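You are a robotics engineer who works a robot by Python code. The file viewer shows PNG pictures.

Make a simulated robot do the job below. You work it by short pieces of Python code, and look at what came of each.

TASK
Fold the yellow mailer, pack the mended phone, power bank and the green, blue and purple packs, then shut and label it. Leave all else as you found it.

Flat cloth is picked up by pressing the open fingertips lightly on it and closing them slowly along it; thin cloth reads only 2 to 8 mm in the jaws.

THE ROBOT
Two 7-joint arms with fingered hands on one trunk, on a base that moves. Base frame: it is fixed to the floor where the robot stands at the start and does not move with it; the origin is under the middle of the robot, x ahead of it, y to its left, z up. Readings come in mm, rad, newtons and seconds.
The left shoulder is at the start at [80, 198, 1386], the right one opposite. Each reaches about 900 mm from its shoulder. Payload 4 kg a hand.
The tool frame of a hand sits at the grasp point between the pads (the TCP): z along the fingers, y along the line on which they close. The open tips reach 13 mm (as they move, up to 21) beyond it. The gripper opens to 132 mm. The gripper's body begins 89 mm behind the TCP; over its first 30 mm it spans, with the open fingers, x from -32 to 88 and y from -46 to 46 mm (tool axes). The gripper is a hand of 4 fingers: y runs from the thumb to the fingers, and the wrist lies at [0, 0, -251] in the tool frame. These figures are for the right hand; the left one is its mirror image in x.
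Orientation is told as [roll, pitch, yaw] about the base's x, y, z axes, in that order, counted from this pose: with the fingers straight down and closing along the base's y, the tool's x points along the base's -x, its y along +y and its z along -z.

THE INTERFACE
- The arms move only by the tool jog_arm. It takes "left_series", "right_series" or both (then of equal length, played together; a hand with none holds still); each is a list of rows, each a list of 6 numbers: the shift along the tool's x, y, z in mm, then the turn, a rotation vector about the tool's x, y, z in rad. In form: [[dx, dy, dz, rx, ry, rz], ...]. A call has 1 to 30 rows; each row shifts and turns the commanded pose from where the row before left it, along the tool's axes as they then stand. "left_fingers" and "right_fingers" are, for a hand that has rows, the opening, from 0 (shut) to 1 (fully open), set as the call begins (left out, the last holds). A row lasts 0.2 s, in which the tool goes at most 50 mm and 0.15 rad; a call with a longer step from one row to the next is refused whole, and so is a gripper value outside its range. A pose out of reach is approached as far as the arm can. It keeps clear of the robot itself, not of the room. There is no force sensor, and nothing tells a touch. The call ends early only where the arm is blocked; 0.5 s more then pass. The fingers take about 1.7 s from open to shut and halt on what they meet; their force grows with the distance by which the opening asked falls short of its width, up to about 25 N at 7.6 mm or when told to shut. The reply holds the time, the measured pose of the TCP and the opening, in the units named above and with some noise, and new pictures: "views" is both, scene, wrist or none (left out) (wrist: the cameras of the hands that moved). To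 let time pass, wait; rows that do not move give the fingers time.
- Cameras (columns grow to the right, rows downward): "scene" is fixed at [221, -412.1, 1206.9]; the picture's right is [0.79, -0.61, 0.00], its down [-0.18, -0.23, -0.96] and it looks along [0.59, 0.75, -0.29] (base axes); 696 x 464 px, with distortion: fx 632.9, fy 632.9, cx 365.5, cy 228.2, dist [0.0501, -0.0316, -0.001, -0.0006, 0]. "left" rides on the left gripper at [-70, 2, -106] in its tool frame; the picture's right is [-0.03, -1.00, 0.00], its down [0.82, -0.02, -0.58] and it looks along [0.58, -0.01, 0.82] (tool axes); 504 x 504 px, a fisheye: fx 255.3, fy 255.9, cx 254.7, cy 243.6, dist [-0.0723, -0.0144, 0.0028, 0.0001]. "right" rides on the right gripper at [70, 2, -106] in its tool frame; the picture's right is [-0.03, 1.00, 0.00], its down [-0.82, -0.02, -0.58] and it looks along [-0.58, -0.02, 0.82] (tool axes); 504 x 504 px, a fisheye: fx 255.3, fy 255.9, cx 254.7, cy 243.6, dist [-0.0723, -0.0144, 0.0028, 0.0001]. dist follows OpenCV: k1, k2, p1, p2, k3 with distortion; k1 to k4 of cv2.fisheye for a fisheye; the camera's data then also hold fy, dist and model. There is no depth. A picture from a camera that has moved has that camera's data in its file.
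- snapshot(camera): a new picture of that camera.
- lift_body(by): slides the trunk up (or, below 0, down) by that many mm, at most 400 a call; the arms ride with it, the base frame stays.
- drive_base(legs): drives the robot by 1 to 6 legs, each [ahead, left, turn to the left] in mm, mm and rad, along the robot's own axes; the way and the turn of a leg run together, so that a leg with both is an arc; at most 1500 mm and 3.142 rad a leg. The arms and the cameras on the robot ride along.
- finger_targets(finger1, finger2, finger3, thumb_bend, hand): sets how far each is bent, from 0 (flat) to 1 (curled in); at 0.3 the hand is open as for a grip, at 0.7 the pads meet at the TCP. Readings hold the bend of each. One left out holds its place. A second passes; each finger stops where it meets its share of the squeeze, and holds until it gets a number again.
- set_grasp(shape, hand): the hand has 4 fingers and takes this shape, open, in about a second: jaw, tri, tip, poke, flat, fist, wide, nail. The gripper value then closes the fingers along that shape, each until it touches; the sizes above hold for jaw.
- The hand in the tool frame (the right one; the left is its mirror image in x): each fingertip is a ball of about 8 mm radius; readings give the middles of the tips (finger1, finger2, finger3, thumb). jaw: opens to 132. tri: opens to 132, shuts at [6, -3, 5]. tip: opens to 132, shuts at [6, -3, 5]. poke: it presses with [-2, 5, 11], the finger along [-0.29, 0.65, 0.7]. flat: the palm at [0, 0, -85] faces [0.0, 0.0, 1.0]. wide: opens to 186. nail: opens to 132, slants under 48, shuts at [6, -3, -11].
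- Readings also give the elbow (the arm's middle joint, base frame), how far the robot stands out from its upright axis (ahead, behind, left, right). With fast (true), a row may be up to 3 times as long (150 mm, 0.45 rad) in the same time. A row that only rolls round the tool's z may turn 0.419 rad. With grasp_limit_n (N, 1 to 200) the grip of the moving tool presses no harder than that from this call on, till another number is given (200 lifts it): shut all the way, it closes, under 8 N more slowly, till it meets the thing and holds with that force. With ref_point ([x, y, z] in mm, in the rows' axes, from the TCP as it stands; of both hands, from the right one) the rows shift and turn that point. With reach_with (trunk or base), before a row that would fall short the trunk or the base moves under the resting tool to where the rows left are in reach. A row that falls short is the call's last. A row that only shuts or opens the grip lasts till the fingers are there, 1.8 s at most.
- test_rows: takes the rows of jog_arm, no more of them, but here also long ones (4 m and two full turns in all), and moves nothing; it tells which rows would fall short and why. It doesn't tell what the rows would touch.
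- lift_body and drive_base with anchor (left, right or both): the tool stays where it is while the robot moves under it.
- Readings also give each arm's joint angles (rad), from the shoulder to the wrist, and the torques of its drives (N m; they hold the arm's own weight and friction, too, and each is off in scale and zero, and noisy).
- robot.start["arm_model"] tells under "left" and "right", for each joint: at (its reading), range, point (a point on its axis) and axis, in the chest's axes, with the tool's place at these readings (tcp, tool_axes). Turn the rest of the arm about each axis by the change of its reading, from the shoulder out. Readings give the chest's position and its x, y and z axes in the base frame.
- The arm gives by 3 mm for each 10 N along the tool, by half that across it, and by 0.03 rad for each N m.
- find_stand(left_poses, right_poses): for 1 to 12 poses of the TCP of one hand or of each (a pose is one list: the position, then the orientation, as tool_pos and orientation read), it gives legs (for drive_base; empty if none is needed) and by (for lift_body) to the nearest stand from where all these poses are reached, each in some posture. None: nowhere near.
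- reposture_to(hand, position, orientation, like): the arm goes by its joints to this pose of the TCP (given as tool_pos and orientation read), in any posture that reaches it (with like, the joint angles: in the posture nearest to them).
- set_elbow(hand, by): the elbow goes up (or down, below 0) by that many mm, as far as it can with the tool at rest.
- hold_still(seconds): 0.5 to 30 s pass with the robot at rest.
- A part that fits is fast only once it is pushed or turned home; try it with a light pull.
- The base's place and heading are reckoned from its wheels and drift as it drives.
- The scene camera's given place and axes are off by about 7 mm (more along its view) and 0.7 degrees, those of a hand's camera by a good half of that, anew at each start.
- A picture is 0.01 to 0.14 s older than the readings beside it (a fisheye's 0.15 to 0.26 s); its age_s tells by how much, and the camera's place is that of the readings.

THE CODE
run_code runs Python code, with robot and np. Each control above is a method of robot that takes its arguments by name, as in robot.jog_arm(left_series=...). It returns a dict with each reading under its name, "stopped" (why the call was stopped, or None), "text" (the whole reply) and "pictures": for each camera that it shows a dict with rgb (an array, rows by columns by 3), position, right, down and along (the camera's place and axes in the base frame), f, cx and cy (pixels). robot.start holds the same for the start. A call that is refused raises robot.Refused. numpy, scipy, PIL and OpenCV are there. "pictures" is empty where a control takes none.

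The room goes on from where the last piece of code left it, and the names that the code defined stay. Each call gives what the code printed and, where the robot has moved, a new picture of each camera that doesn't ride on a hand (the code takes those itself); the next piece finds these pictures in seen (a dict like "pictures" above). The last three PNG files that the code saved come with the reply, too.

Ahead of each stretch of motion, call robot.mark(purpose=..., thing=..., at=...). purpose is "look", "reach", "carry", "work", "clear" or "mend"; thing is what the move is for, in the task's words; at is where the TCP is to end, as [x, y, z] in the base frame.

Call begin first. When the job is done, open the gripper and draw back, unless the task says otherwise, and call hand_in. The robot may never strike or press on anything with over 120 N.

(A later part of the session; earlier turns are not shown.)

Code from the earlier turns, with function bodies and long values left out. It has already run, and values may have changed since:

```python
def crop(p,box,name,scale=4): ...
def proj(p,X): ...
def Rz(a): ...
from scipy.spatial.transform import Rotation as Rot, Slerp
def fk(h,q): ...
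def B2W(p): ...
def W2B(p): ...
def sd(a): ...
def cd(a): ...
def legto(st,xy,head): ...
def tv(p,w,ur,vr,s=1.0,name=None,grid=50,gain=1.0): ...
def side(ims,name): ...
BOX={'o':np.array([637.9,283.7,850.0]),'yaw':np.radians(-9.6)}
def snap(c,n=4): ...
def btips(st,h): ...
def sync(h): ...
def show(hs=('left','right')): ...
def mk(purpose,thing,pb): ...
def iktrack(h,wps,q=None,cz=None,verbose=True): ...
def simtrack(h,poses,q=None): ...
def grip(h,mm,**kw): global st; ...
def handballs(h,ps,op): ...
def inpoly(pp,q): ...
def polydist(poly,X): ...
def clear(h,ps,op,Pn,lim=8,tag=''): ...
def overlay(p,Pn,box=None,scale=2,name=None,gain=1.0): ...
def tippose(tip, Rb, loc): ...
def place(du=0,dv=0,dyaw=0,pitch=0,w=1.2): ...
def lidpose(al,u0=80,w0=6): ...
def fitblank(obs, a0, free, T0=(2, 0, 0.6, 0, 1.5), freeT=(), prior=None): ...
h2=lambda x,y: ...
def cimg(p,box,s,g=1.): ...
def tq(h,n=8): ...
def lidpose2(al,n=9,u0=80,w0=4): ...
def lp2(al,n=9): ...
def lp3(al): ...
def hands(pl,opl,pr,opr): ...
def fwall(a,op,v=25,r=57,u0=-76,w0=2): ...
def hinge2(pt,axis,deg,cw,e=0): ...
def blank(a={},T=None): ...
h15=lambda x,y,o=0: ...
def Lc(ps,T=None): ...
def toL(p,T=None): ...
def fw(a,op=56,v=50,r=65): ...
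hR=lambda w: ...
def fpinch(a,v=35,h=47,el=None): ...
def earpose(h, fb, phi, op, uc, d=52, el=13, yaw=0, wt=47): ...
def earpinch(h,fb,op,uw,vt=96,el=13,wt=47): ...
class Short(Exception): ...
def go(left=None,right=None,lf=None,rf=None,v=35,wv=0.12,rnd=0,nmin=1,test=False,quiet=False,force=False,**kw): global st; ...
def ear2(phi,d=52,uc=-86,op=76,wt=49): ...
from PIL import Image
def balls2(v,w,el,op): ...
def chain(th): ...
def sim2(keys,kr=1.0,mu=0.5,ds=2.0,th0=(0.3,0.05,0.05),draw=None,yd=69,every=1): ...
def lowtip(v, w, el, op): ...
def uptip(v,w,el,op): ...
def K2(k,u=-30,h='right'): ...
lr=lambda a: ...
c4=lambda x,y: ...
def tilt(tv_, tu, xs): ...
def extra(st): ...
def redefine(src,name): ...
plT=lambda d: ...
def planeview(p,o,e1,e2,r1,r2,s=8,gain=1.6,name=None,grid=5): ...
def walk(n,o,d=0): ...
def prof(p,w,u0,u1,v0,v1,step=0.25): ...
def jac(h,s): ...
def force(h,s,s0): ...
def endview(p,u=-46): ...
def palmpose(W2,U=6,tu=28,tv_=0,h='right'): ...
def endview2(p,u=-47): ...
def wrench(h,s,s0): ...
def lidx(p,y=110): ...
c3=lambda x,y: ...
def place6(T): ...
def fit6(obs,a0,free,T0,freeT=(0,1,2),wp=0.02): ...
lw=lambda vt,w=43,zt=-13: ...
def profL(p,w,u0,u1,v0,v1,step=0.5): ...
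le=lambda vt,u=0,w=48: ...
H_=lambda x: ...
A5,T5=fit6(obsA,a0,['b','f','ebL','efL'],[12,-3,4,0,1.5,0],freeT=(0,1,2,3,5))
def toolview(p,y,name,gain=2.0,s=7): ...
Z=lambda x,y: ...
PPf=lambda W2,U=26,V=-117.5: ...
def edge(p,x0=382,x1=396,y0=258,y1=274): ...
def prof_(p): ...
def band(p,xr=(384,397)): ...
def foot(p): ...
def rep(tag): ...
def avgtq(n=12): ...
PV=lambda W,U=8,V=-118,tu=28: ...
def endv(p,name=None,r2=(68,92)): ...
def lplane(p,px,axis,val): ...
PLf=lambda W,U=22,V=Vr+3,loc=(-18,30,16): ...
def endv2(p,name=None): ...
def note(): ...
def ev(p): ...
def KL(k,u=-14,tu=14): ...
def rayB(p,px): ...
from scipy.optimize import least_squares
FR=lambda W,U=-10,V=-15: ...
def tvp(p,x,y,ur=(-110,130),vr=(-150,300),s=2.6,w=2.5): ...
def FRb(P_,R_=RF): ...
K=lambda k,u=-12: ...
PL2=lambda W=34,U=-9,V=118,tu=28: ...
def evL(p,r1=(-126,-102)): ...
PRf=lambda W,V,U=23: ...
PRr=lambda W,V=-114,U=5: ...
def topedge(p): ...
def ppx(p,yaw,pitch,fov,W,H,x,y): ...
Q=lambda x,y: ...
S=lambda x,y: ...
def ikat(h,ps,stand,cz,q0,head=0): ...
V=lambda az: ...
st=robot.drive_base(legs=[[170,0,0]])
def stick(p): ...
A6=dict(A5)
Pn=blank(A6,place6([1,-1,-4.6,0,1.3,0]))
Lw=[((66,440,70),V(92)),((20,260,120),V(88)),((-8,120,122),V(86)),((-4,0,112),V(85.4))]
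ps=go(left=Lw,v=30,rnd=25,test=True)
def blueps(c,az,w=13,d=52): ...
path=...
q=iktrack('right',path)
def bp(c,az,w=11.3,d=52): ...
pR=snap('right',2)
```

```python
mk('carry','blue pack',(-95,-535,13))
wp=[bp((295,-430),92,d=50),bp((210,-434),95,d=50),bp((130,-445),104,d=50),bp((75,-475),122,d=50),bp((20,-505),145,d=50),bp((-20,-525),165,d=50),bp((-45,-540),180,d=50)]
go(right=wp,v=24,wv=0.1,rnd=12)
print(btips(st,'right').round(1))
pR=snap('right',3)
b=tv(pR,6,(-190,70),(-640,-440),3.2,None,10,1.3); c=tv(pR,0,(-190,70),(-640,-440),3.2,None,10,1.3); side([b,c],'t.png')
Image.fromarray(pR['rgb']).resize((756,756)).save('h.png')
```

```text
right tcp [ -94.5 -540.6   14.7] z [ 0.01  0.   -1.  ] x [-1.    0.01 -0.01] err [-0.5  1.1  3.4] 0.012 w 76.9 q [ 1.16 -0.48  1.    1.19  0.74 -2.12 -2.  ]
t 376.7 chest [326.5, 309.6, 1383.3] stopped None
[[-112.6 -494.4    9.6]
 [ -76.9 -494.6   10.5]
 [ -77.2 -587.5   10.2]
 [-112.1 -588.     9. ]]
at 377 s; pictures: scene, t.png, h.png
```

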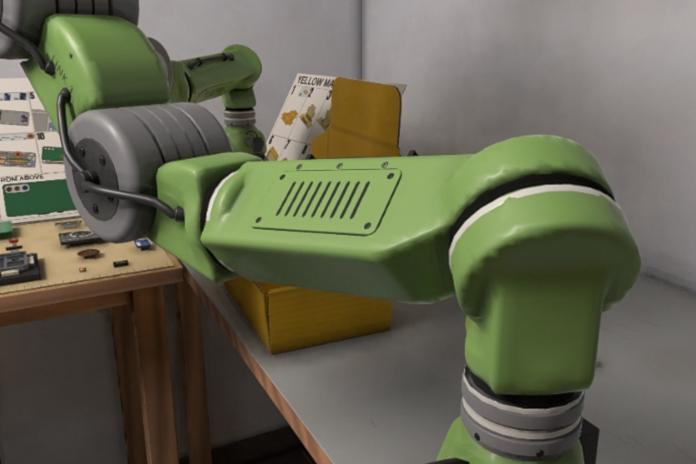

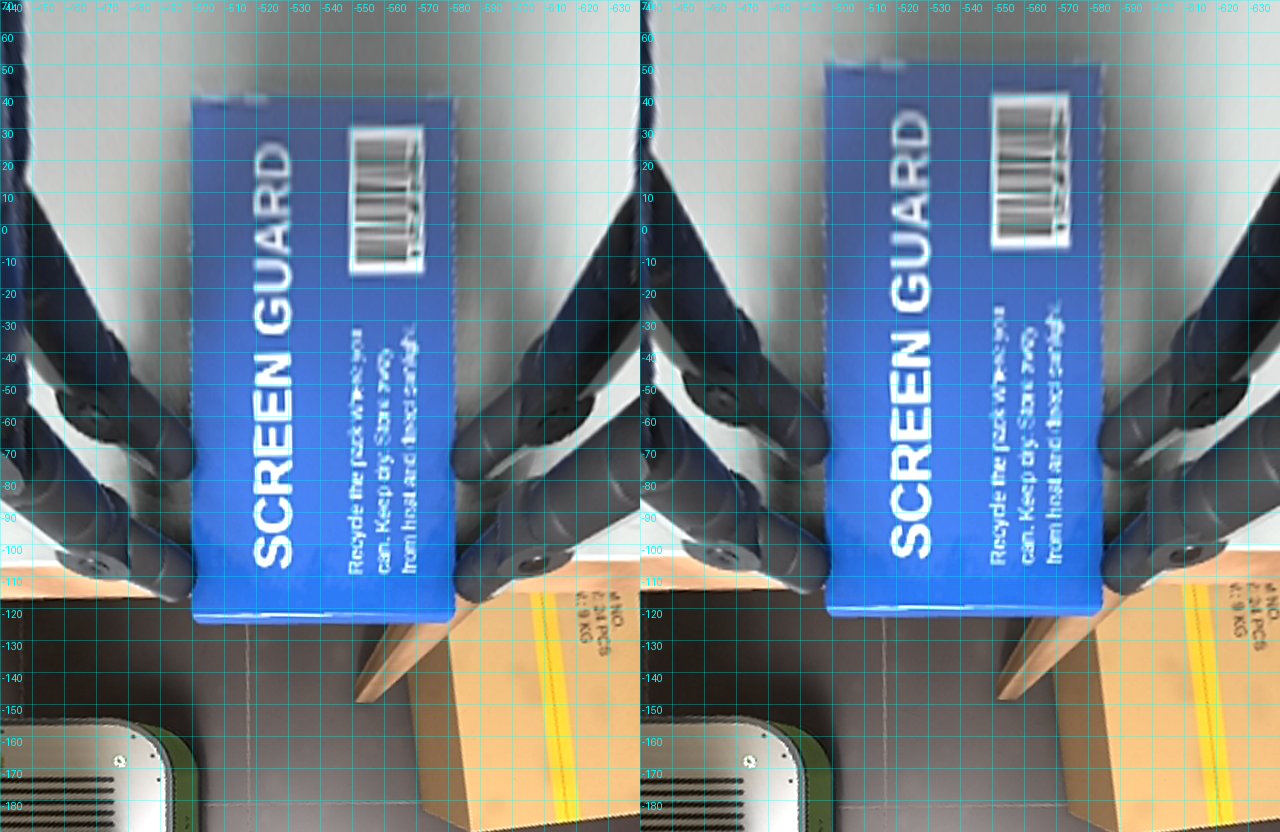

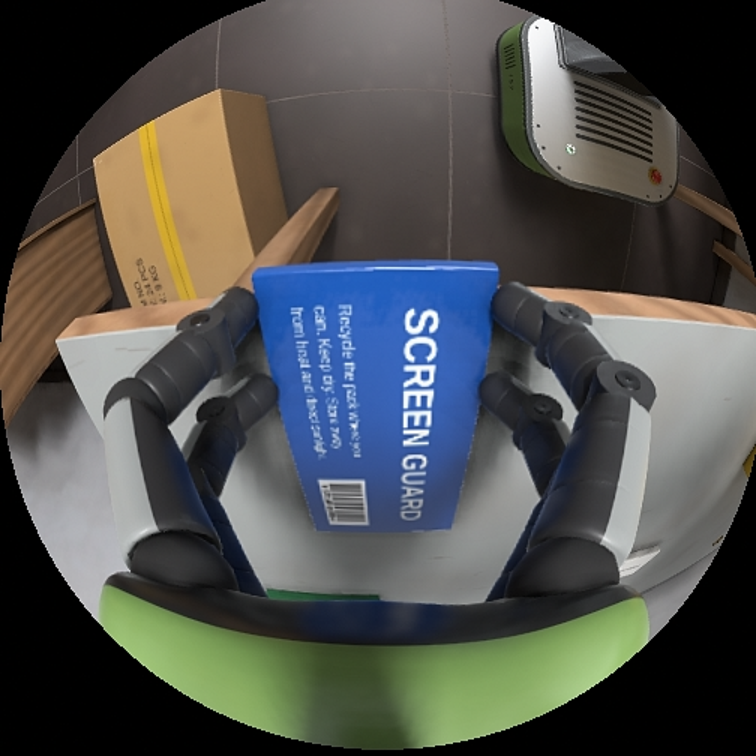

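```python
mk('carry','blue pack',(-133,-541,8))
go(right=[((-133,-541.7,11.3),V(180))],v=16,quiet=True)
pR=snap('right',2)
b=tv(pR,6,(-190,70),(-640,-440),3.2,None,10,1.3); c=tv(pR,0,(-190,70),(-640,-440),3.2,None,10,1.3); side([b,c],'t.png')
show(['right']); print(btips(st,'right').round(1))
```

```text
right tcp [-133.7 -540.4   10.1] z [ 0.  0. -1.] x [-1. -0. -0.] err [-0.7  1.3 -1.2] 0.004 w 75.3 q [ 1.26 -0.52  0.99  1.24  0.73 -2.12 -2.11]
t 378.5 chest [326.0, 307.9, 1384.3] stopped None
[[-151.2 -495.7    6. ]
 [-115.2 -492.6    5.8]
 [-115.2 -586.1    4.4]
 [-152.  -586.4    6. ]]
at 379 s; pictures: scene, t.png
```

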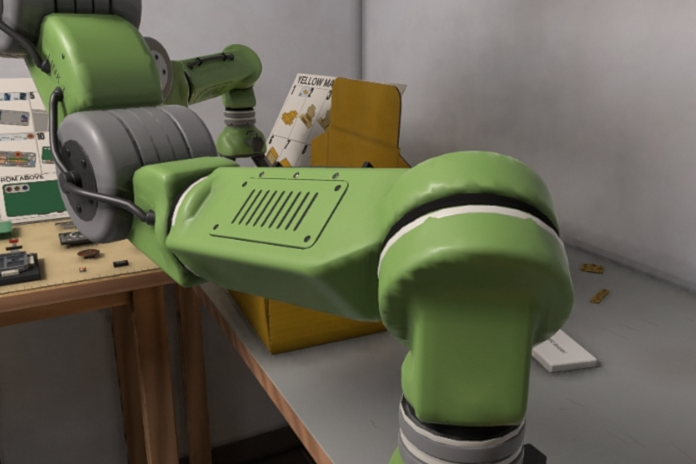

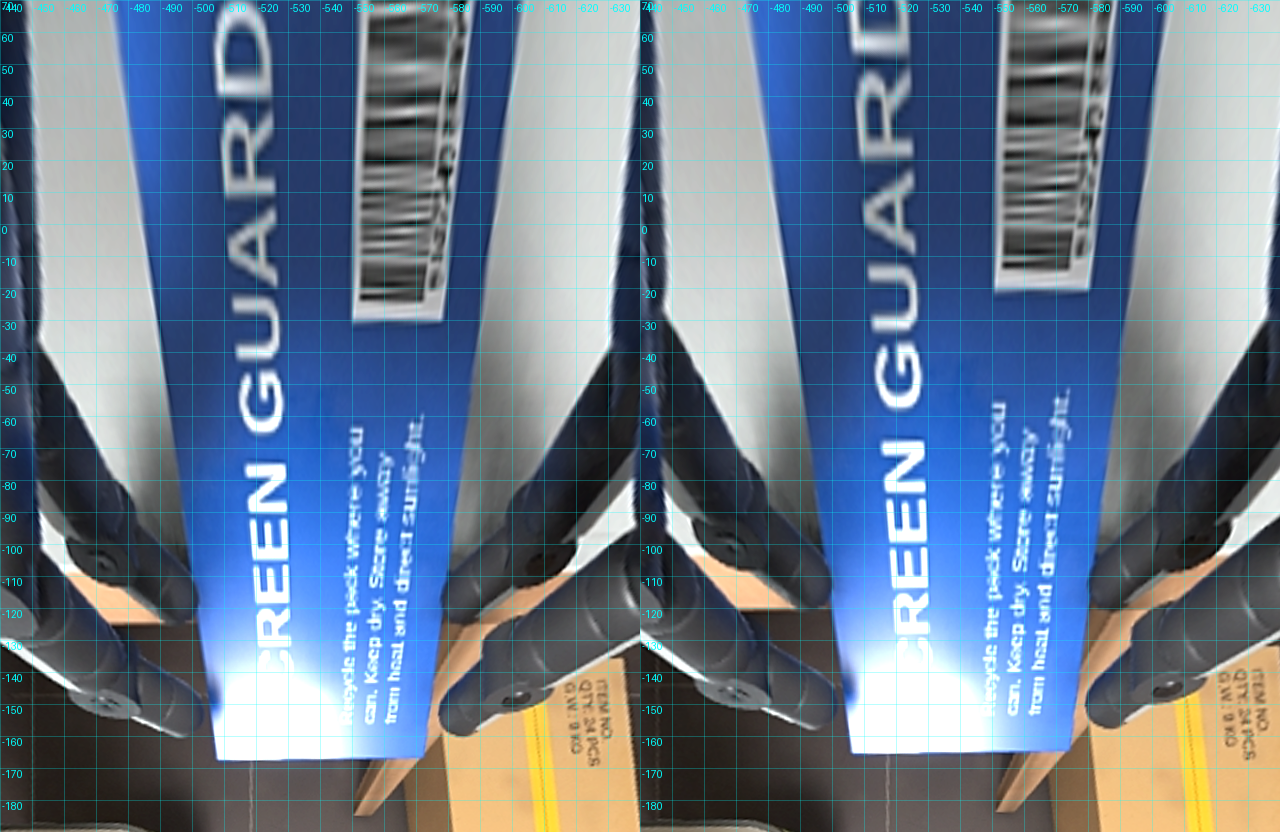

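```python
pR=snap('right',4)
Image.fromarray(pR['rgb']).resize((1008,1008),Image.BICUBIC).save('h.png')
print(st['right_fingertips'],st['right_bend'])
```

```text
[[17.5, 44.6, 4.3], [-18.5, 47.7, 4.5], [-18.4, -45.8, 5.5], [18.4, -46.0, 3.9]] [0.48, 0.47, 0.47, 0.47]
at 379 s; pictures: h.png
```

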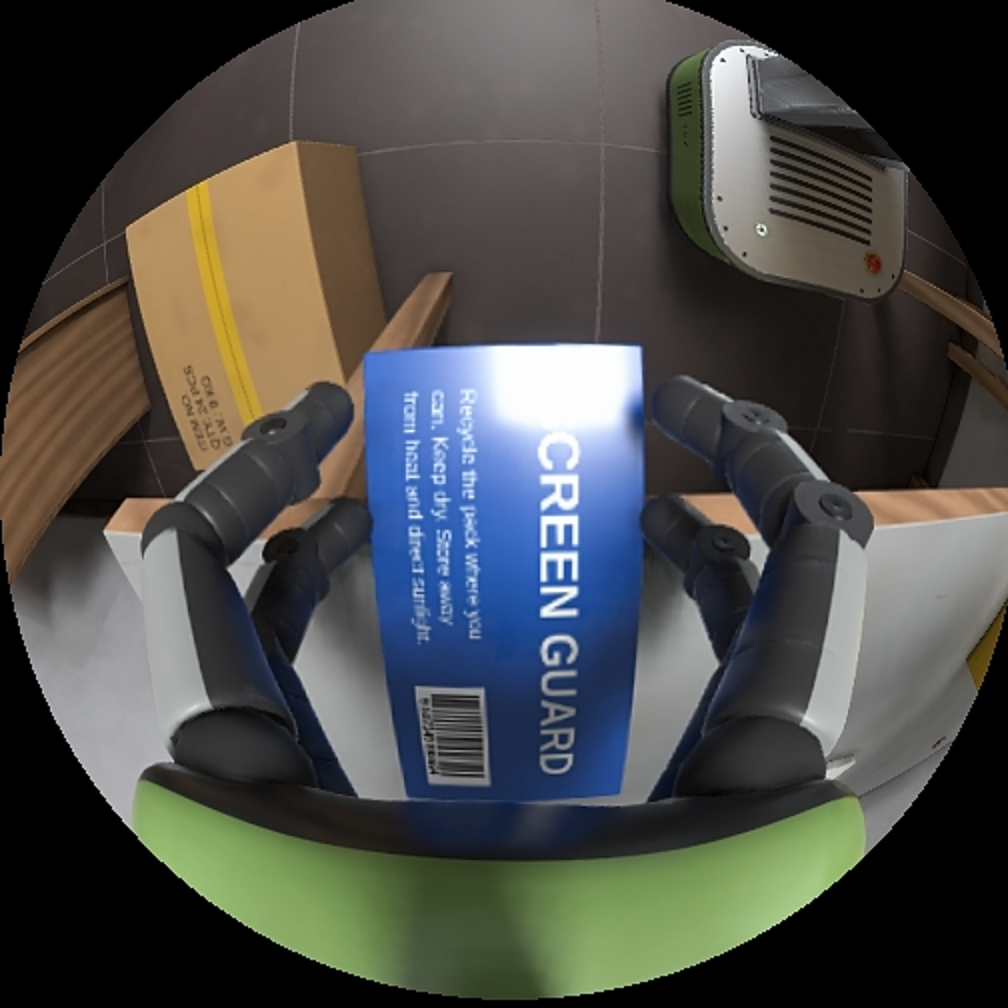

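```python
def fitrect(p,px,L,Wd,x0,order=((-1,-1),(-1,1),(1,1),(1,-1))):
    # x0=[u,v,w,az,pitch,roll]; corners (sl*L/2, sw*Wd/2)
    def pts(x):
        R=Rz(np.radians(x[3]))@Rot.from_euler('yx',[-x[4],x[5]],degrees=True).as_matrix()
        return np.array([x[:3]+R@np.array([a*L/2,b*Wd/2,0]) for a,b in order])
    f=lambda x:(proj(p,np.array([B2W(q) for q in pts(x)]))-np.array(px)).ravel()
    s=least_squares(f,np.array(x0,float)); print(s.x.round(1),'res',s.fun.round(1)); print(pts(s.x).round(1)); return s.x
px=(np.array([(364,351),(641,346),(619,794),(407,797)])+0.5)/2-0.5
x=fitrect(pR,px,161,82,[-80,-541,10,0,15,0])
```

```text
[ -85.9 -539.7   14.     0.4   28.1   -0.3] res [ 0.1  0.3  0.1 -0.3 -0.1 -0.1 -0.2  0.1]
[[-156.6 -581.4  -23.7]
 [-157.2 -499.4  -24.2]
 [ -15.2 -497.9   51.6]
 [ -14.6 -579.9   52.1]]
at 379 s; pictures: none, as the robot has not moved
```

```python
mk('mend','blue pack',(-133,-541,18))
go(right=[((-132,-541.7,20),V(180))],v=2,nmin=5)
print(btips(st,'right').round(1))
pR=snap('right',3)
b=tv(pR,6,(-190,70),(-640,-440),3.2,None,10,1.3); c=tv(pR,0,(-190,70),(-640,-440),3.2,None,10,1.3); side([b,c],'t.png')
```

```text
right tcp [-131.3 -540.6   19.2] z [ 0.  0. -1.] x [-1. -0. -0.] err [ 0.7  1.1 -0.8] 0.004 w 72.6 q [ 1.26 -0.54  1.02  1.25  0.75 -2.15 -2.09]
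t 380.2 chest [326.5, 307.9, 1384.3] stopped None
[[-148.8 -496.    15. ]
 [-113.2 -497.9   14.1]
 [-113.4 -584.2   14. ]
 [-149.8 -585.8   14.7]]
at 380 s; pictures: scene, t.png
```

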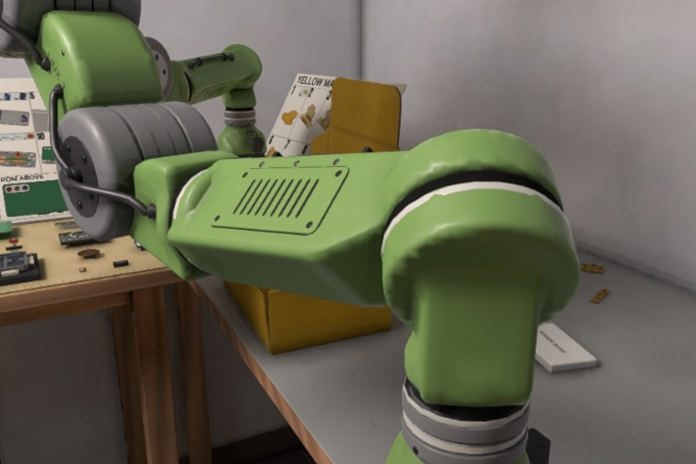

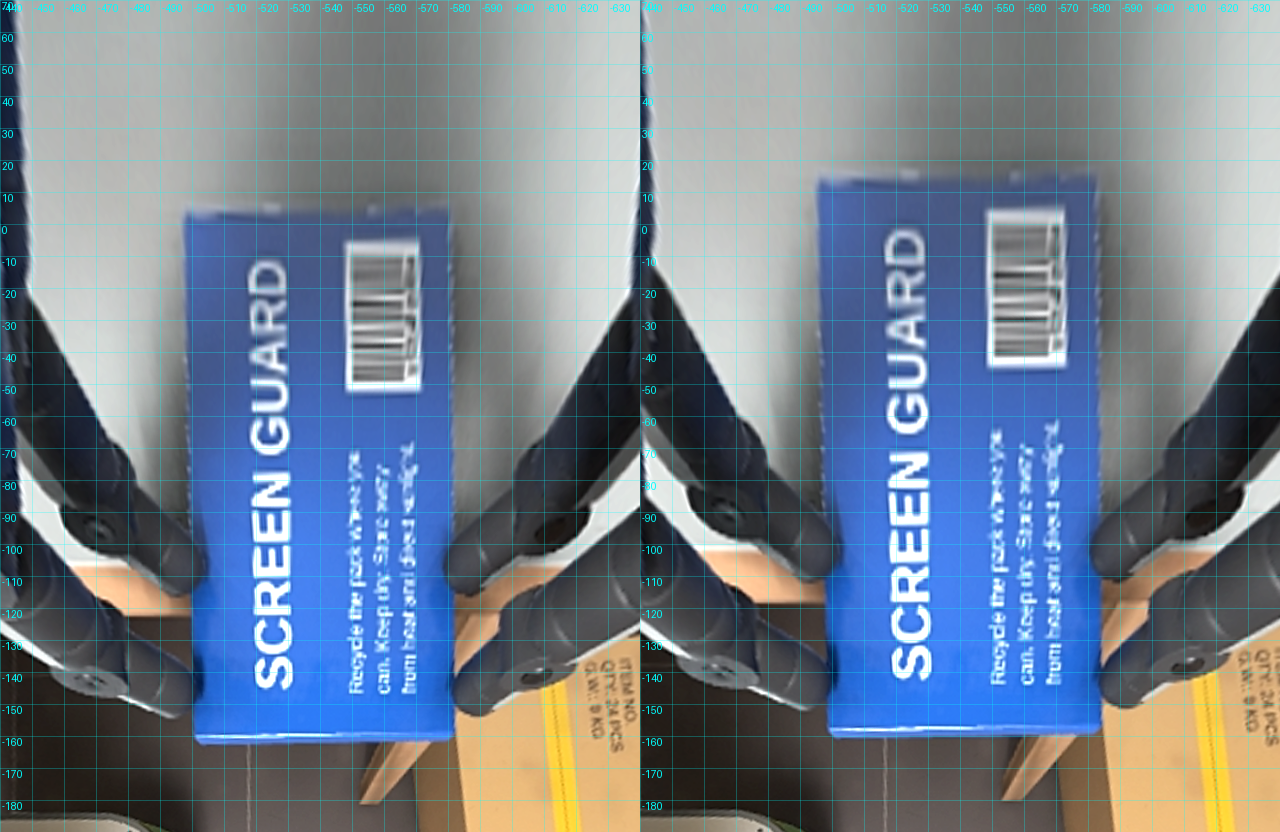

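```python
grip('right',96,grasp_limit_n=200)
mk('reach','blue pack',(-133,-540,7))
go(right=[((-133,-541.2,6.5),V(180.5))],v=7)
print(btips(st,'right').round(1))
pR=snap('right',2)
b=tv(pR,6,(-190,70),(-640,-440),3.2,'t.png',10,1.3)
```

```text
right width 94.6 None
right tcp [-133.4 -540.6    5.8] z [-0.    0.01 -1.  ] x [-1.   -0.01  0.  ] err [-0.4  0.6 -0.7] 0.007 w 94.7 q [ 1.26 -0.52  0.98  1.24  0.73 -2.11 -2.12]
t 382.3 chest [326.5, 307.7, 1384.3] stopped None
[[-151.5 -486.     1.6]
 [-115.2 -484.6    0.6]
 [-114.8 -596.5   -0. ]
 [-151.4 -596.1    0.2]]
at 382 s; pictures: scene, t.png
```

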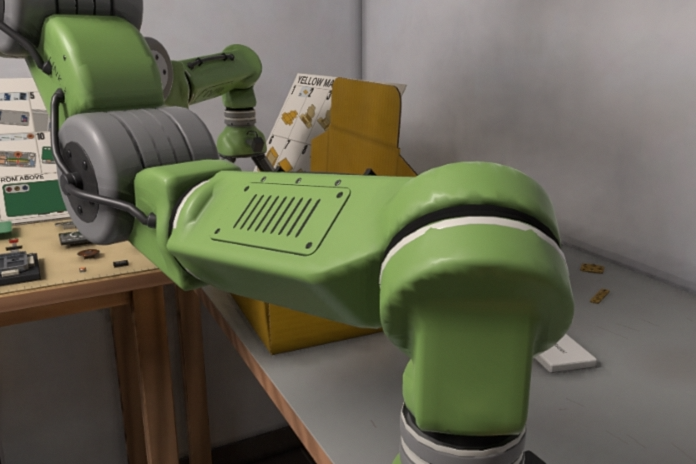

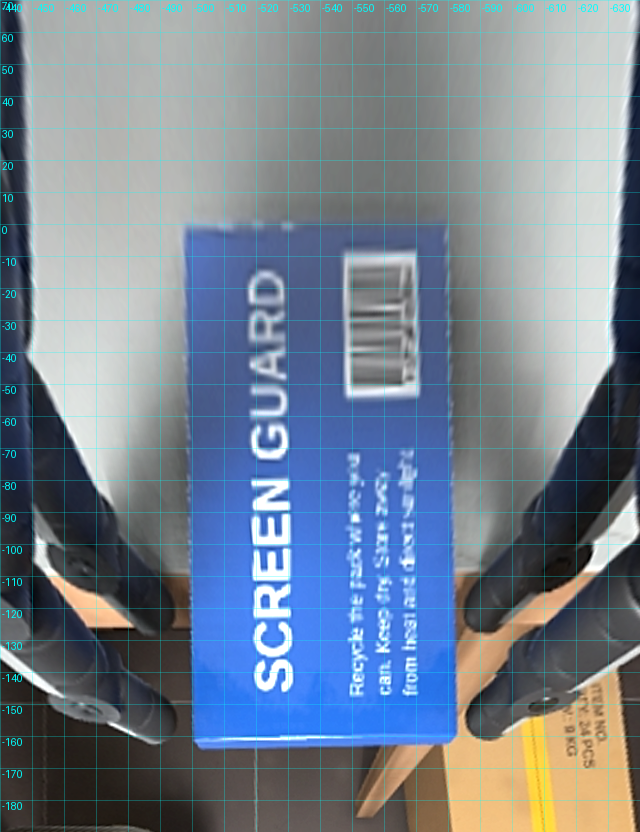

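```python
go(right=[((-133,-541.2,8.3),V(180.5))],rf=0,nmin=7,grasp_limit_n=7.5)
print(btips(st,'right').round(1))
pR0=snap('right',2)
mk('carry','blue pack',(-110,-540,25))
if 76<st['right_gripper_width']<84:
    go(right=[((-133,-541.2,20),V(180.5)),((-112,-541.2,26),V(180.5))],v=7,rnd=4)
pR=snap('right',2)
side([Image.fromarray(p['rgb']).resize((690,690)) for p in (pR0,pR)],'h.png')
```

```text
right tcp [-133.7 -540.7    6.6] z [ 0.    0.01 -1.  ] x [-1.   -0.01 -0.  ] err [-0.7  0.5 -1.7] 0.007 w 76.5 q [ 1.26 -0.52  0.98  1.24  0.73 -2.11 -2.12]
t 384.6 chest [326.5, 307.7, 1384.3] stopped None
[[-152.1 -496.8    2.2]
 [-116.8 -495.7    1.7]
 [-115.6 -588.3    1.4]
 [-151.4 -589.8    1.2]]
right tcp [-111.9 -540.4   24. ] z [ 0.01  0.   -1.  ] x [-1.   -0.01 -0.01] err [ 0.1  0.8 -2. ] 0.006 w 76.5 q [ 1.2  -0.52  1.03  1.24  0.77 -2.18 -2.02]
t 386.3 chest [326.2, 307.1, 1381.5] stopped None
at 386 s; pictures: scene, h.png
```

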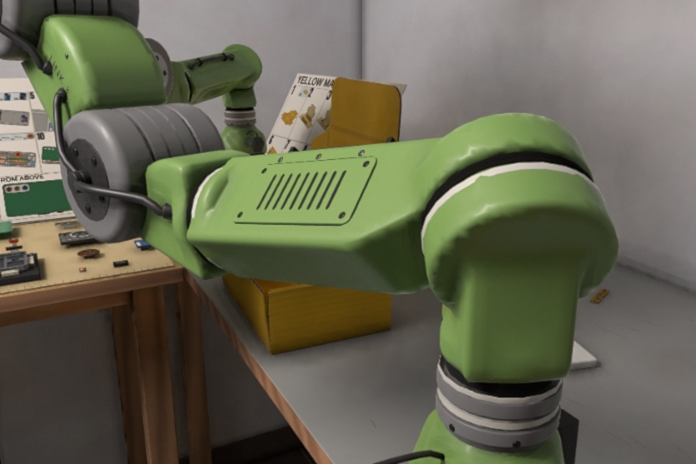

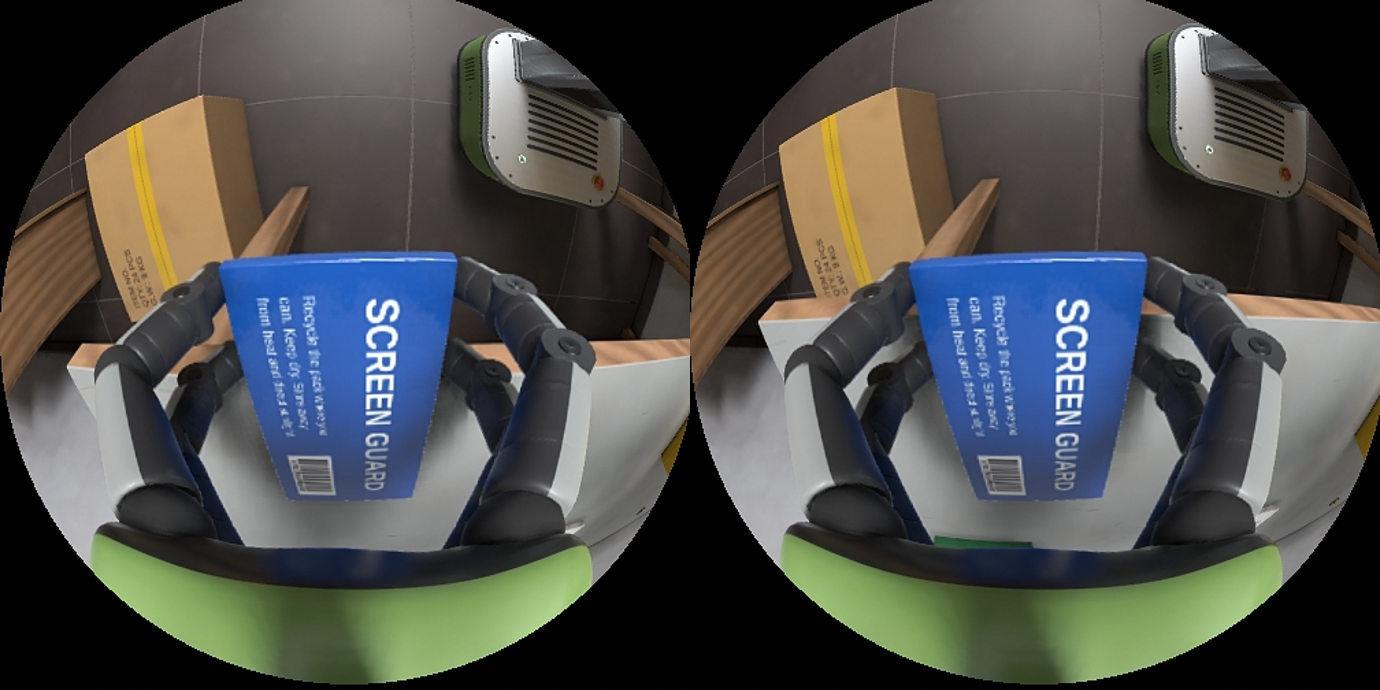

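```python
qr=np.array(st['right_joint angles']); ql=np.array(st['left_joint angles'])
for S in [(-410,-170),(-420,-195)]:
    print('STAND',S)
    q=qr
    for ps in [((-112,-540,24),V(180)),((-20,-420,60),V(135)),((-20,-300,100),V(105)),((-25,-170,122),V(88)),((-5,0,122),V(86)),((2,56,115),V(86)),((2,56,15),V(86)),((212,-262,14),V(77)),((206,-595,18),V(92))]:
        q,e1,e2,J=ikat('right',ps,S,1380,[q]); print('R',ps[0],q,round(e1,1),'knee',fk('right',q)[2][2].round(),'elb',fk('right',q)[2][3].round())
    q=ql
    for ps in [((69+S[0]+320,449+S[1]+20,39),V(93)),((-15,220,105),V(88)),((-8,120,118),V(86)),((-4,0,112),V(86)),((-4,0,15),V(86))]:
        q,e1,e2,J=ikat('left',ps,S,1380,[q]); print('L',ps[0],q,round(e1,1),'knee',fk('left',q)[2][2].round(),'elb',fk('left',q)[2][3].round())
```

```text
STAND (-410, -170)
R (-112, -540, 24) [ 0.66 -0.78  1.12  1.39  0.74 -2.14 -1.5 ] 0.0 knee [ -14. -126. -119.] elb [  56. -181. -266.]
R (-20, -420, 60) [ 0.16 -0.78  1.4   1.12  0.75 -2.16 -0.2 ] 0.0 knee [ -38. -179. -119.] elb [  87. -200. -235.]
R (-20, -300, 100) [-0.22 -0.89  1.66  0.99  0.78 -2.2   0.73] 0.0 knee [ -49. -227. -106.] elb [  91. -196. -201.]
R (-25, -170, 122) [-0.57 -0.65  1.66  0.8   0.82 -2.27  1.43] 0.0 knee [  -6. -254. -134.] elb [ 129. -166. -193.]
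R (-5, 0, 122) [-0.85  0.08  1.23  0.43  0.76 -2.18  1.68] 0.0 knee [  88. -188. -167.] elb [ 202.  -60. -175.]
R (2, 56, 115) [-0.91  0.37  0.97  0.34  0.7  -2.07  1.67] 0.0 knee [ 116. -151. -156.] elb [ 222.  -16. -160.]
R (2, 56, 15) [-0.91  0.46  0.65  0.35  0.54 -1.75  1.52] 0.0 knee [ 125. -140. -150.] elb [ 227.   -9. -193.]
R (212, -262, 14) [-0.19  0.57  0.5   0.37  0.53 -1.73  0.95] 0.0 knee [ 168. -181. -141.] elb [ 330. -149. -189.]
R (206, -595, 18) [ 0.4   0.88  0.14  0.34  0.49 -1.63  0.06] 0.0 knee [ 198. -249. -107.] elb [ 347. -312. -163.]
L (-21, 299, 39) [ 0.72 -0.31  1.26  0.7   0.68 -2.03  0.01] 0.0 knee [  40.  162. -159.] elb [ 158.  266. -228.]
L (-15, 220, 105) [ 0.55 -0.6   1.57  0.81  0.8  -2.24  0.22] 0.0 knee [  -2.  147. -139.] elb [ 134.  230. -203.]
L (-8, 120, 118) [ 0.28 -0.79  1.66  0.95  0.83 -2.28  0.48] 0.0 knee [ -36.  163. -118.] elb [ 109.  205. -199.]
L (-4, 0, 112) [-0.08 -0.84  1.66  0.98  0.81 -2.26  0.82] 0.0 knee [ -46.  207. -112.] elb [ 102.  195. -200.]
L (-4, 0, 15) [-0.08 -0.71  1.38  0.93  0.64 -1.95  0.65] 0.0 knee [ -31.  205. -127.] elb [ 101.  195. -236.]
STAND (-420, -195)
R (-112, -540, 24) [ 0.57 -0.81  1.13  1.4   0.73 -2.13 -1.41] 0.0 knee [ -24. -133. -115.] elb [  49. -179. -264.]
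R (-20, -420, 60) [ 0.08 -0.75  1.4   1.09  0.75 -2.16 -0.11] 0.0 knee [ -36. -189. -123.] elb [  94. -200. -234.]
R (-20, -300, 100) [-0.28 -0.81  1.65  0.92  0.77 -2.2   0.8 ] 0.0 knee [ -38. -232. -116.] elb [ 106. -191. -201.]
R (-25, -170, 122) [-0.61 -0.54  1.66  0.66  0.79 -2.23  1.44] 0.0 knee [   9. -248. -144.] elb [ 145. -152. -185.]
R (-5, 0, 122) [-0.86  0.23  1.14  0.34  0.72 -2.11  1.66] 0.0 knee [ 104. -169. -163.] elb [ 215.  -39. -162.]
R (2, 56, 115) [-0.92  0.55  0.81  0.26  0.65 -1.98  1.64] 0.0 knee [ 132. -129. -143.] elb [ 236.    7. -143.]
R (2, 56, 15) [-0.92  0.68  0.43  0.27  0.5  -1.66  1.49] 0.0 knee [ 143. -115. -130.] elb [ 244.   18. -172.]
R (212, -262, 14) [-0.23  0.71  0.35  0.33  0.51 -1.67  0.97] 0.0 knee [ 186. -173. -127.] elb [ 346. -135. -176.]
R (206, -595, 18) [ 0.35  0.88  0.14  0.35  0.49 -1.64  0.1 ] 0.0 knee [ 200. -243. -107.] elb [ 352. -299. -164.]
L (-31, 274, 39) [ 0.72 -0.31  1.26  0.7   0.68 -2.03  0.01] 0.0 knee [  40.  162. -159.] elb [ 158.  266. -228.]
L (-15, 220, 105) [ 0.59 -0.47  1.52  0.73  0.79 -2.23  0.17] 0.0 knee [  15.  154. -149.] elb [ 151.  245. -202.]
L (-8, 120, 118) [ 0.34 -0.71  1.66  0.85  0.82 -2.26  0.41] 0.0 knee [ -24.  160. -127.] elb [ 124.  213. -196.]
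L (-4, 0, 112) [-0.   -0.79  1.66  0.93  0.81 -2.25  0.74] 0.0 knee [ -41.  197. -118.] elb [ 110.  196. -199.]
L (-4, 0, 15) [-0.   -0.68  1.38  0.89  0.63 -1.95  0.57] 0.0 knee [ -26.  197. -131.] elb [ 110.  197. -235.]
at 386 s; pictures: none, as the robot has not moved
```

```python
mk('carry','mended phone',(-51,449,39))
leg=legto(st,B2W([-440,-20,0])[:2],st['robot x, y, heading'][2]); print(leg)
st=robot.drive_base(legs=[leg],anchor='right'); print(st['stopped'],st['robot x, y, heading'])
sync('left'); sync('right'); show()
pS=snap('scene',4); pL=snap('left',2); pR=snap('right',2)
side([Image.fromarray(p['rgb']).resize((690,690)) for p in (pL,pR)],'h.png')
Lw=[((-45,430,62),V(92)),((2,250,116),V(88)),((2,130,118),V(86)),((-2,0,108),V(85.4))]
ps=go(left=Lw,v=30,rnd=25,test=True)
simtrack('left',ps['left'][::2])
```

```text
[-127.43083904272432, 7.359803031513591, 0.0]
None [194.4, 339.3, -0.169]
left tcp [-61.1 457.6  39.1] z [ 0.  0. -1.] x [-0.06  1.    0.  ] err [0. 0. 0.] 0.0 w 64.4 q [ 0.75 -0.32  1.26  0.72  0.67 -2.02 -0.02]
right tcp [-115.5 -538.4   25. ] z [ 0.01  0.   -1.  ] x [-1.   -0.01 -0.01] err [0. 0. 0.] 0.0 w 76.5 q [ 0.91 -0.24  0.98  0.98  0.73 -2.12 -1.77]
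t 389.4 chest [197.2, 338.4, 1380.8] stopped None
18 rows every row is in reach
[-61. 458.  39.] [ 0.75 -0.31  1.25  0.71  0.68 -2.02 -0.01] 0.0 knee [  41.  162. -160.] elb [ 156.  269. -229.]
[-45. 426.  62.] [ 0.66 -0.38  1.35  0.72  0.71 -2.1   0.09] 0.0 knee [  30.  159. -156.] elb [ 156.  257. -220.]
[-30. 374.  79.] [ 0.53 -0.48  1.46  0.76  0.74 -2.15  0.23] 0.0 knee [  11.  157. -148.] elb [ 148.  238. -213.]
[-17. 321.  95.] [ 0.39 -0.56  1.54  0.77  0.77 -2.19  0.37] 0.0 knee [  -4.  162. -142.] elb [ 143.  224. -205.]
[ -3. 268. 110.] [ 0.25 -0.6   1.62  0.76  0.79 -2.22  0.51] 0.0 knee [ -13.  173. -138.] elb [ 144.  213. -196.]
[  2. 212. 117.] [ 0.1  -0.64  1.66  0.76  0.8  -2.23  0.65] 0.0 knee [ -21.  187. -135.] elb [ 141.  203. -192.]
[  2. 156. 118.] [-0.06 -0.64  1.66  0.77  0.8  -2.24  0.8 ] 0.0 knee [ -22.  202. -134.] elb [ 140.  193. -192.]
[  1.  99. 116.] [-0.21 -0.61  1.66  0.72  0.79 -2.22  0.93] 0.0 knee [ -15.  216. -138.] elb [ 145.  183. -190.]
[ -1.  42. 111.] [-0.35 -0.53  1.63  0.66  0.77 -2.19  1.05] 0.0 knee [  -1.  226. -145.] elb [ 155.  169. -189.]
[ -2.   0. 108.] [-0.45 -0.44  1.59  0.59  0.76 -2.17  1.13] 0.0 knee [  15.  228. -152.] elb [ 166.  154. -188.]
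at 389 s; pictures: scene, h.png
```

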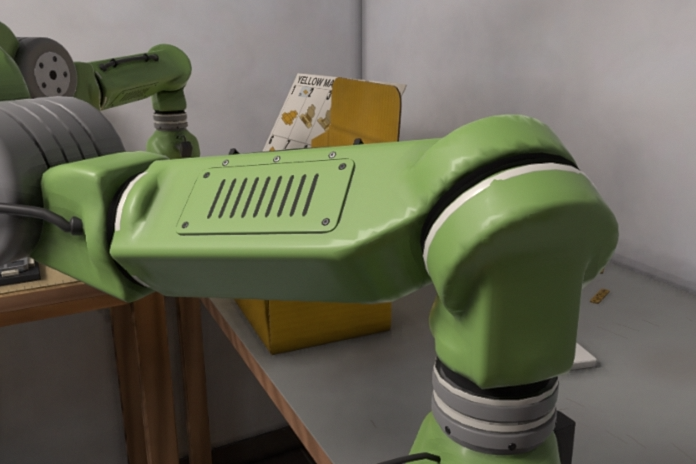

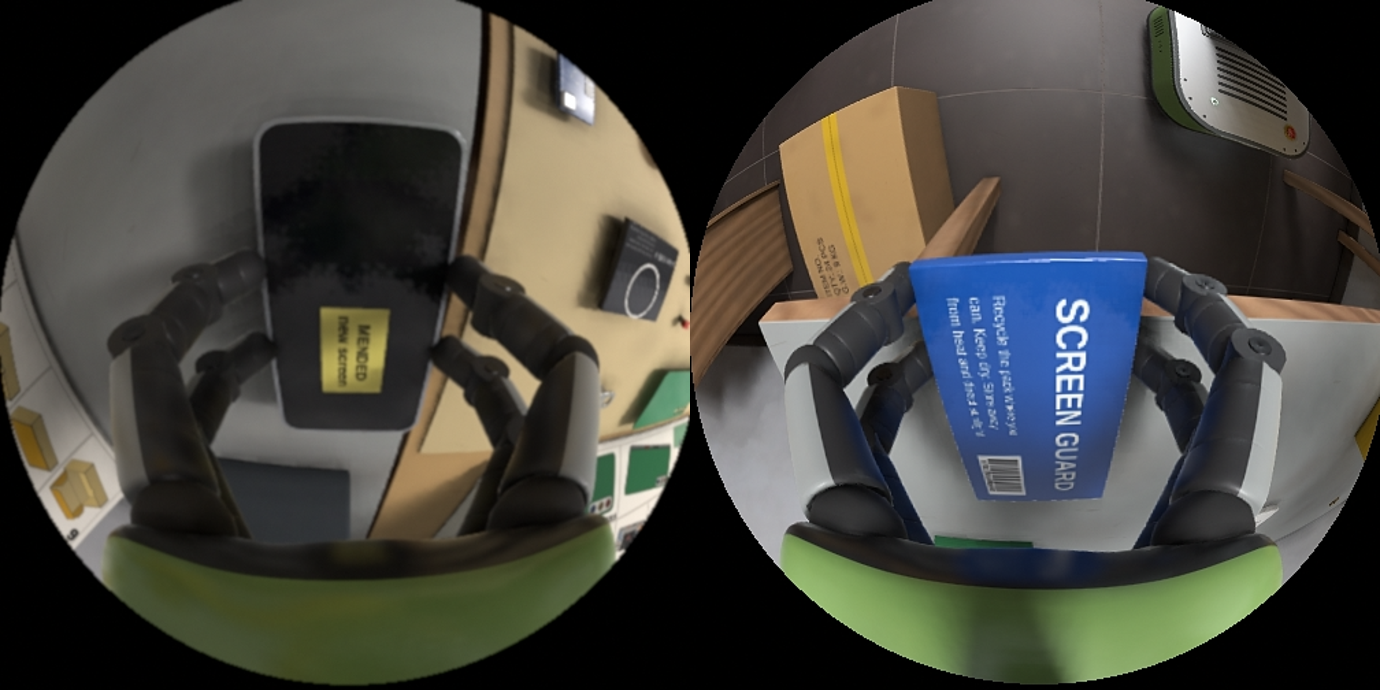

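```python
Lw=[((-45,430,62),V(92)),((-2,250,116),V(88)),((-4,130,118),V(86)),((-6,0,106),V(85.4))]
Rw=[((-70,-500,45),V(165)),((0,-400,70),V(125)),((0,-320,90),V(100))]
ps=go(left=Lw,right=Rw,v=30,rnd=25,test=True)
simtrack('right',ps['right'][::3])
mk('carry','mended phone',(-6,0,106))
go(left=Lw,right=Rw,v=30,rnd=25)
pS=snap('scene',4); pL=snap('left',3); pR=snap('right',2)
side([Image.fromarray(p['rgb']).resize((690,690)) for p in (pL,pR)],'h.png')
Pn=blank(A6,place6([1,-1,-4.6,0,1.3,0]))
overlay(pL,{k:Pn[k] for k in ('base','f','b','lid','iL','iR','sL')},None,2,'o.png',1.5)
```

```text
18 rows every row is in reach
[-116. -538.   25.] [ 0.91 -0.25  0.98  0.98  0.74 -2.12 -1.76] 0.0 knee [  54. -166. -163.] elb [ 139. -276. -263.]
[ -81. -509.   40.] [ 0.8  -0.27  1.07  0.94  0.75 -2.15 -1.42] 0.0 knee [  47. -166. -162.] elb [ 148. -270. -254.]
[ -52. -474.   52.] [ 0.68 -0.31  1.15  0.9   0.76 -2.17 -1.05] 0.0 knee [  39. -166. -160.] elb [ 155. -260. -245.]
[ -27. -438.   60.] [ 0.58 -0.34  1.23  0.86  0.76 -2.17 -0.7 ] 0.0 knee [  32. -168. -158.] elb [ 160. -251. -236.]
[  -4. -402.   70.] [ 0.47 -0.36  1.3   0.8   0.76 -2.17 -0.34] 0.0 knee [  26. -172. -157.] elb [ 166. -243. -227.]
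[  -0. -358.   81.] [ 0.36 -0.45  1.41  0.79  0.76 -2.18  0.02] 0.0 knee [  10. -172. -151.] elb [ 158. -228. -218.]
[  -0. -320.   90.] [ 0.27 -0.54  1.51  0.78  0.77 -2.18  0.32] 0.0 knee [  -4. -175. -144.] elb [ 149. -218. -209.]
left tcp [ -6.7  -0.4 103.3] z [-0.    0.01 -1.  ] x [0.08 1.   0.  ] err [-0.7 -0.4 -2.7] 0.007 w 0.1 q [-0.46 -0.43  1.46  0.79  0.82 -2.28  1.21]
right tcp [  -1.2 -321.5   90.9] z [ 0.01  0.   -1.  ] x [-0.18  0.98  0.  ] err [-1.2 -1.5  0.9] 0.008 w 76.5 q [ 0.28 -0.55  1.51  0.81  0.78 -2.2   0.32]
t 394.1 chest [198.4, 336.6, 1378.7] stopped None
at 394 s; pictures: scene, h.png, o.png
```

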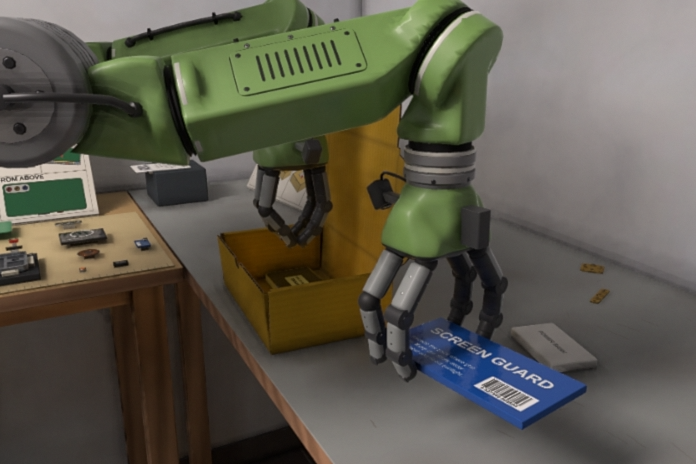

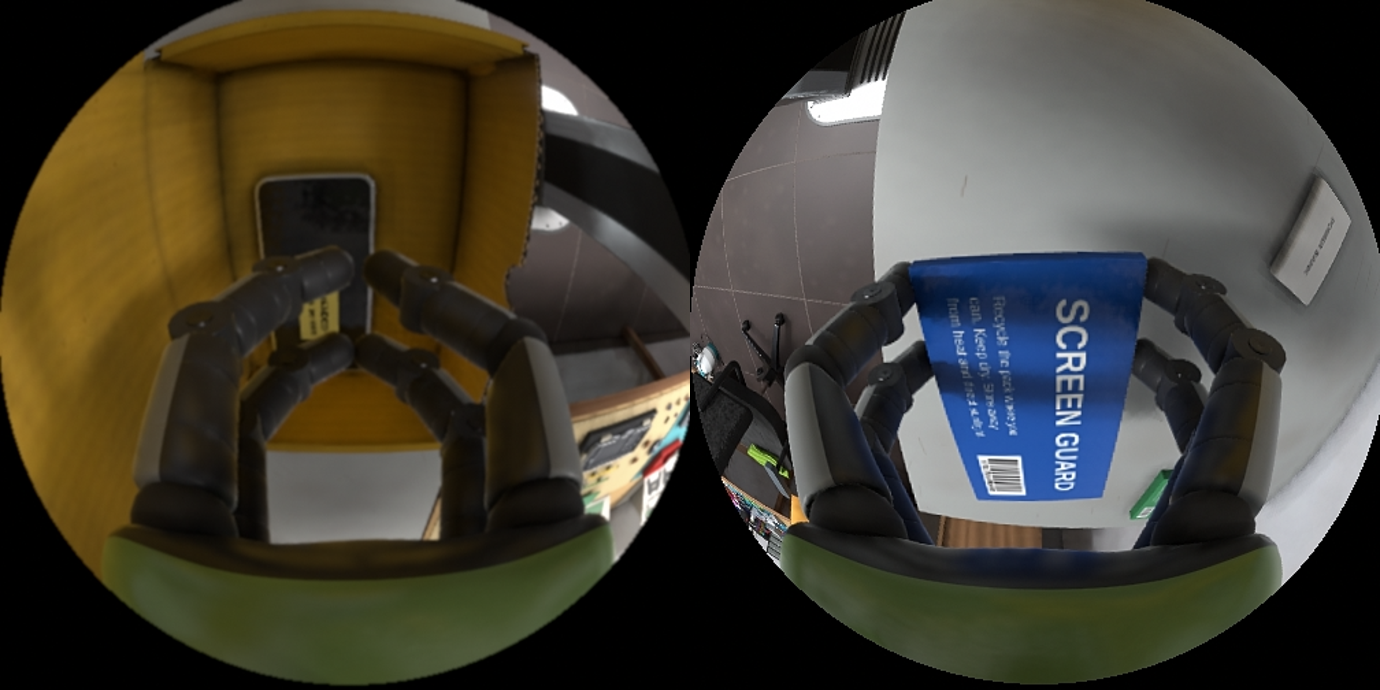

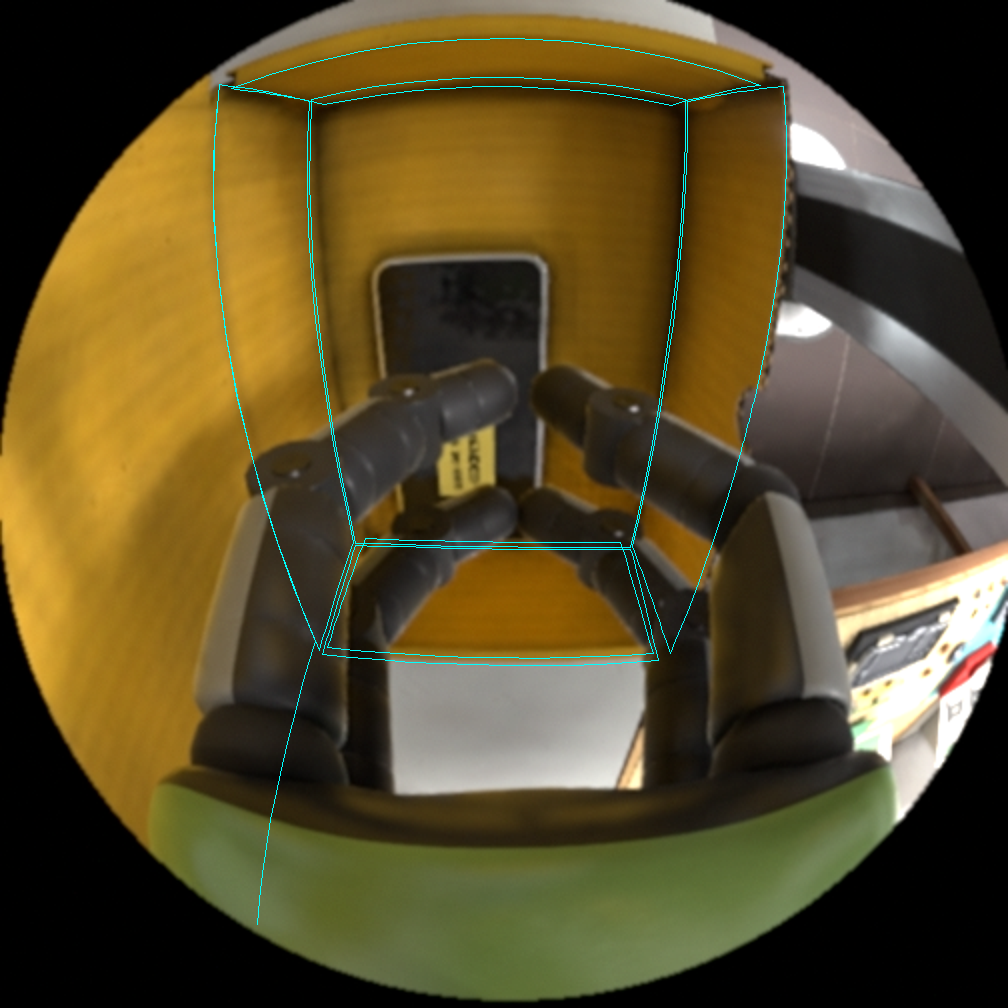

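```python
pL=snap('left',6); pS=snap('scene',6)
a=tv(pL,10,(-100,100),(-130,130),3.6,'t.png',10,2.0)
crop(pS,(205,200,405,360),'s.png',6)
im=Image.open('s.png'); Image.fromarray(np.clip(np.array(im)*1.8,0,255).astype(np.uint8)).save('s.png')
print(st['left_bend'],st['left_fingertips'])
```

```text
[0.71, 0.7, 0.7, 0.7] [[-18.3, 6.5, 4.5], [18.0, 5.0, 6.3], [17.8, -6.5, 6.1], [-18.6, -8.5, 4.8]]
at 394 s; pictures: t.png, s.png
```

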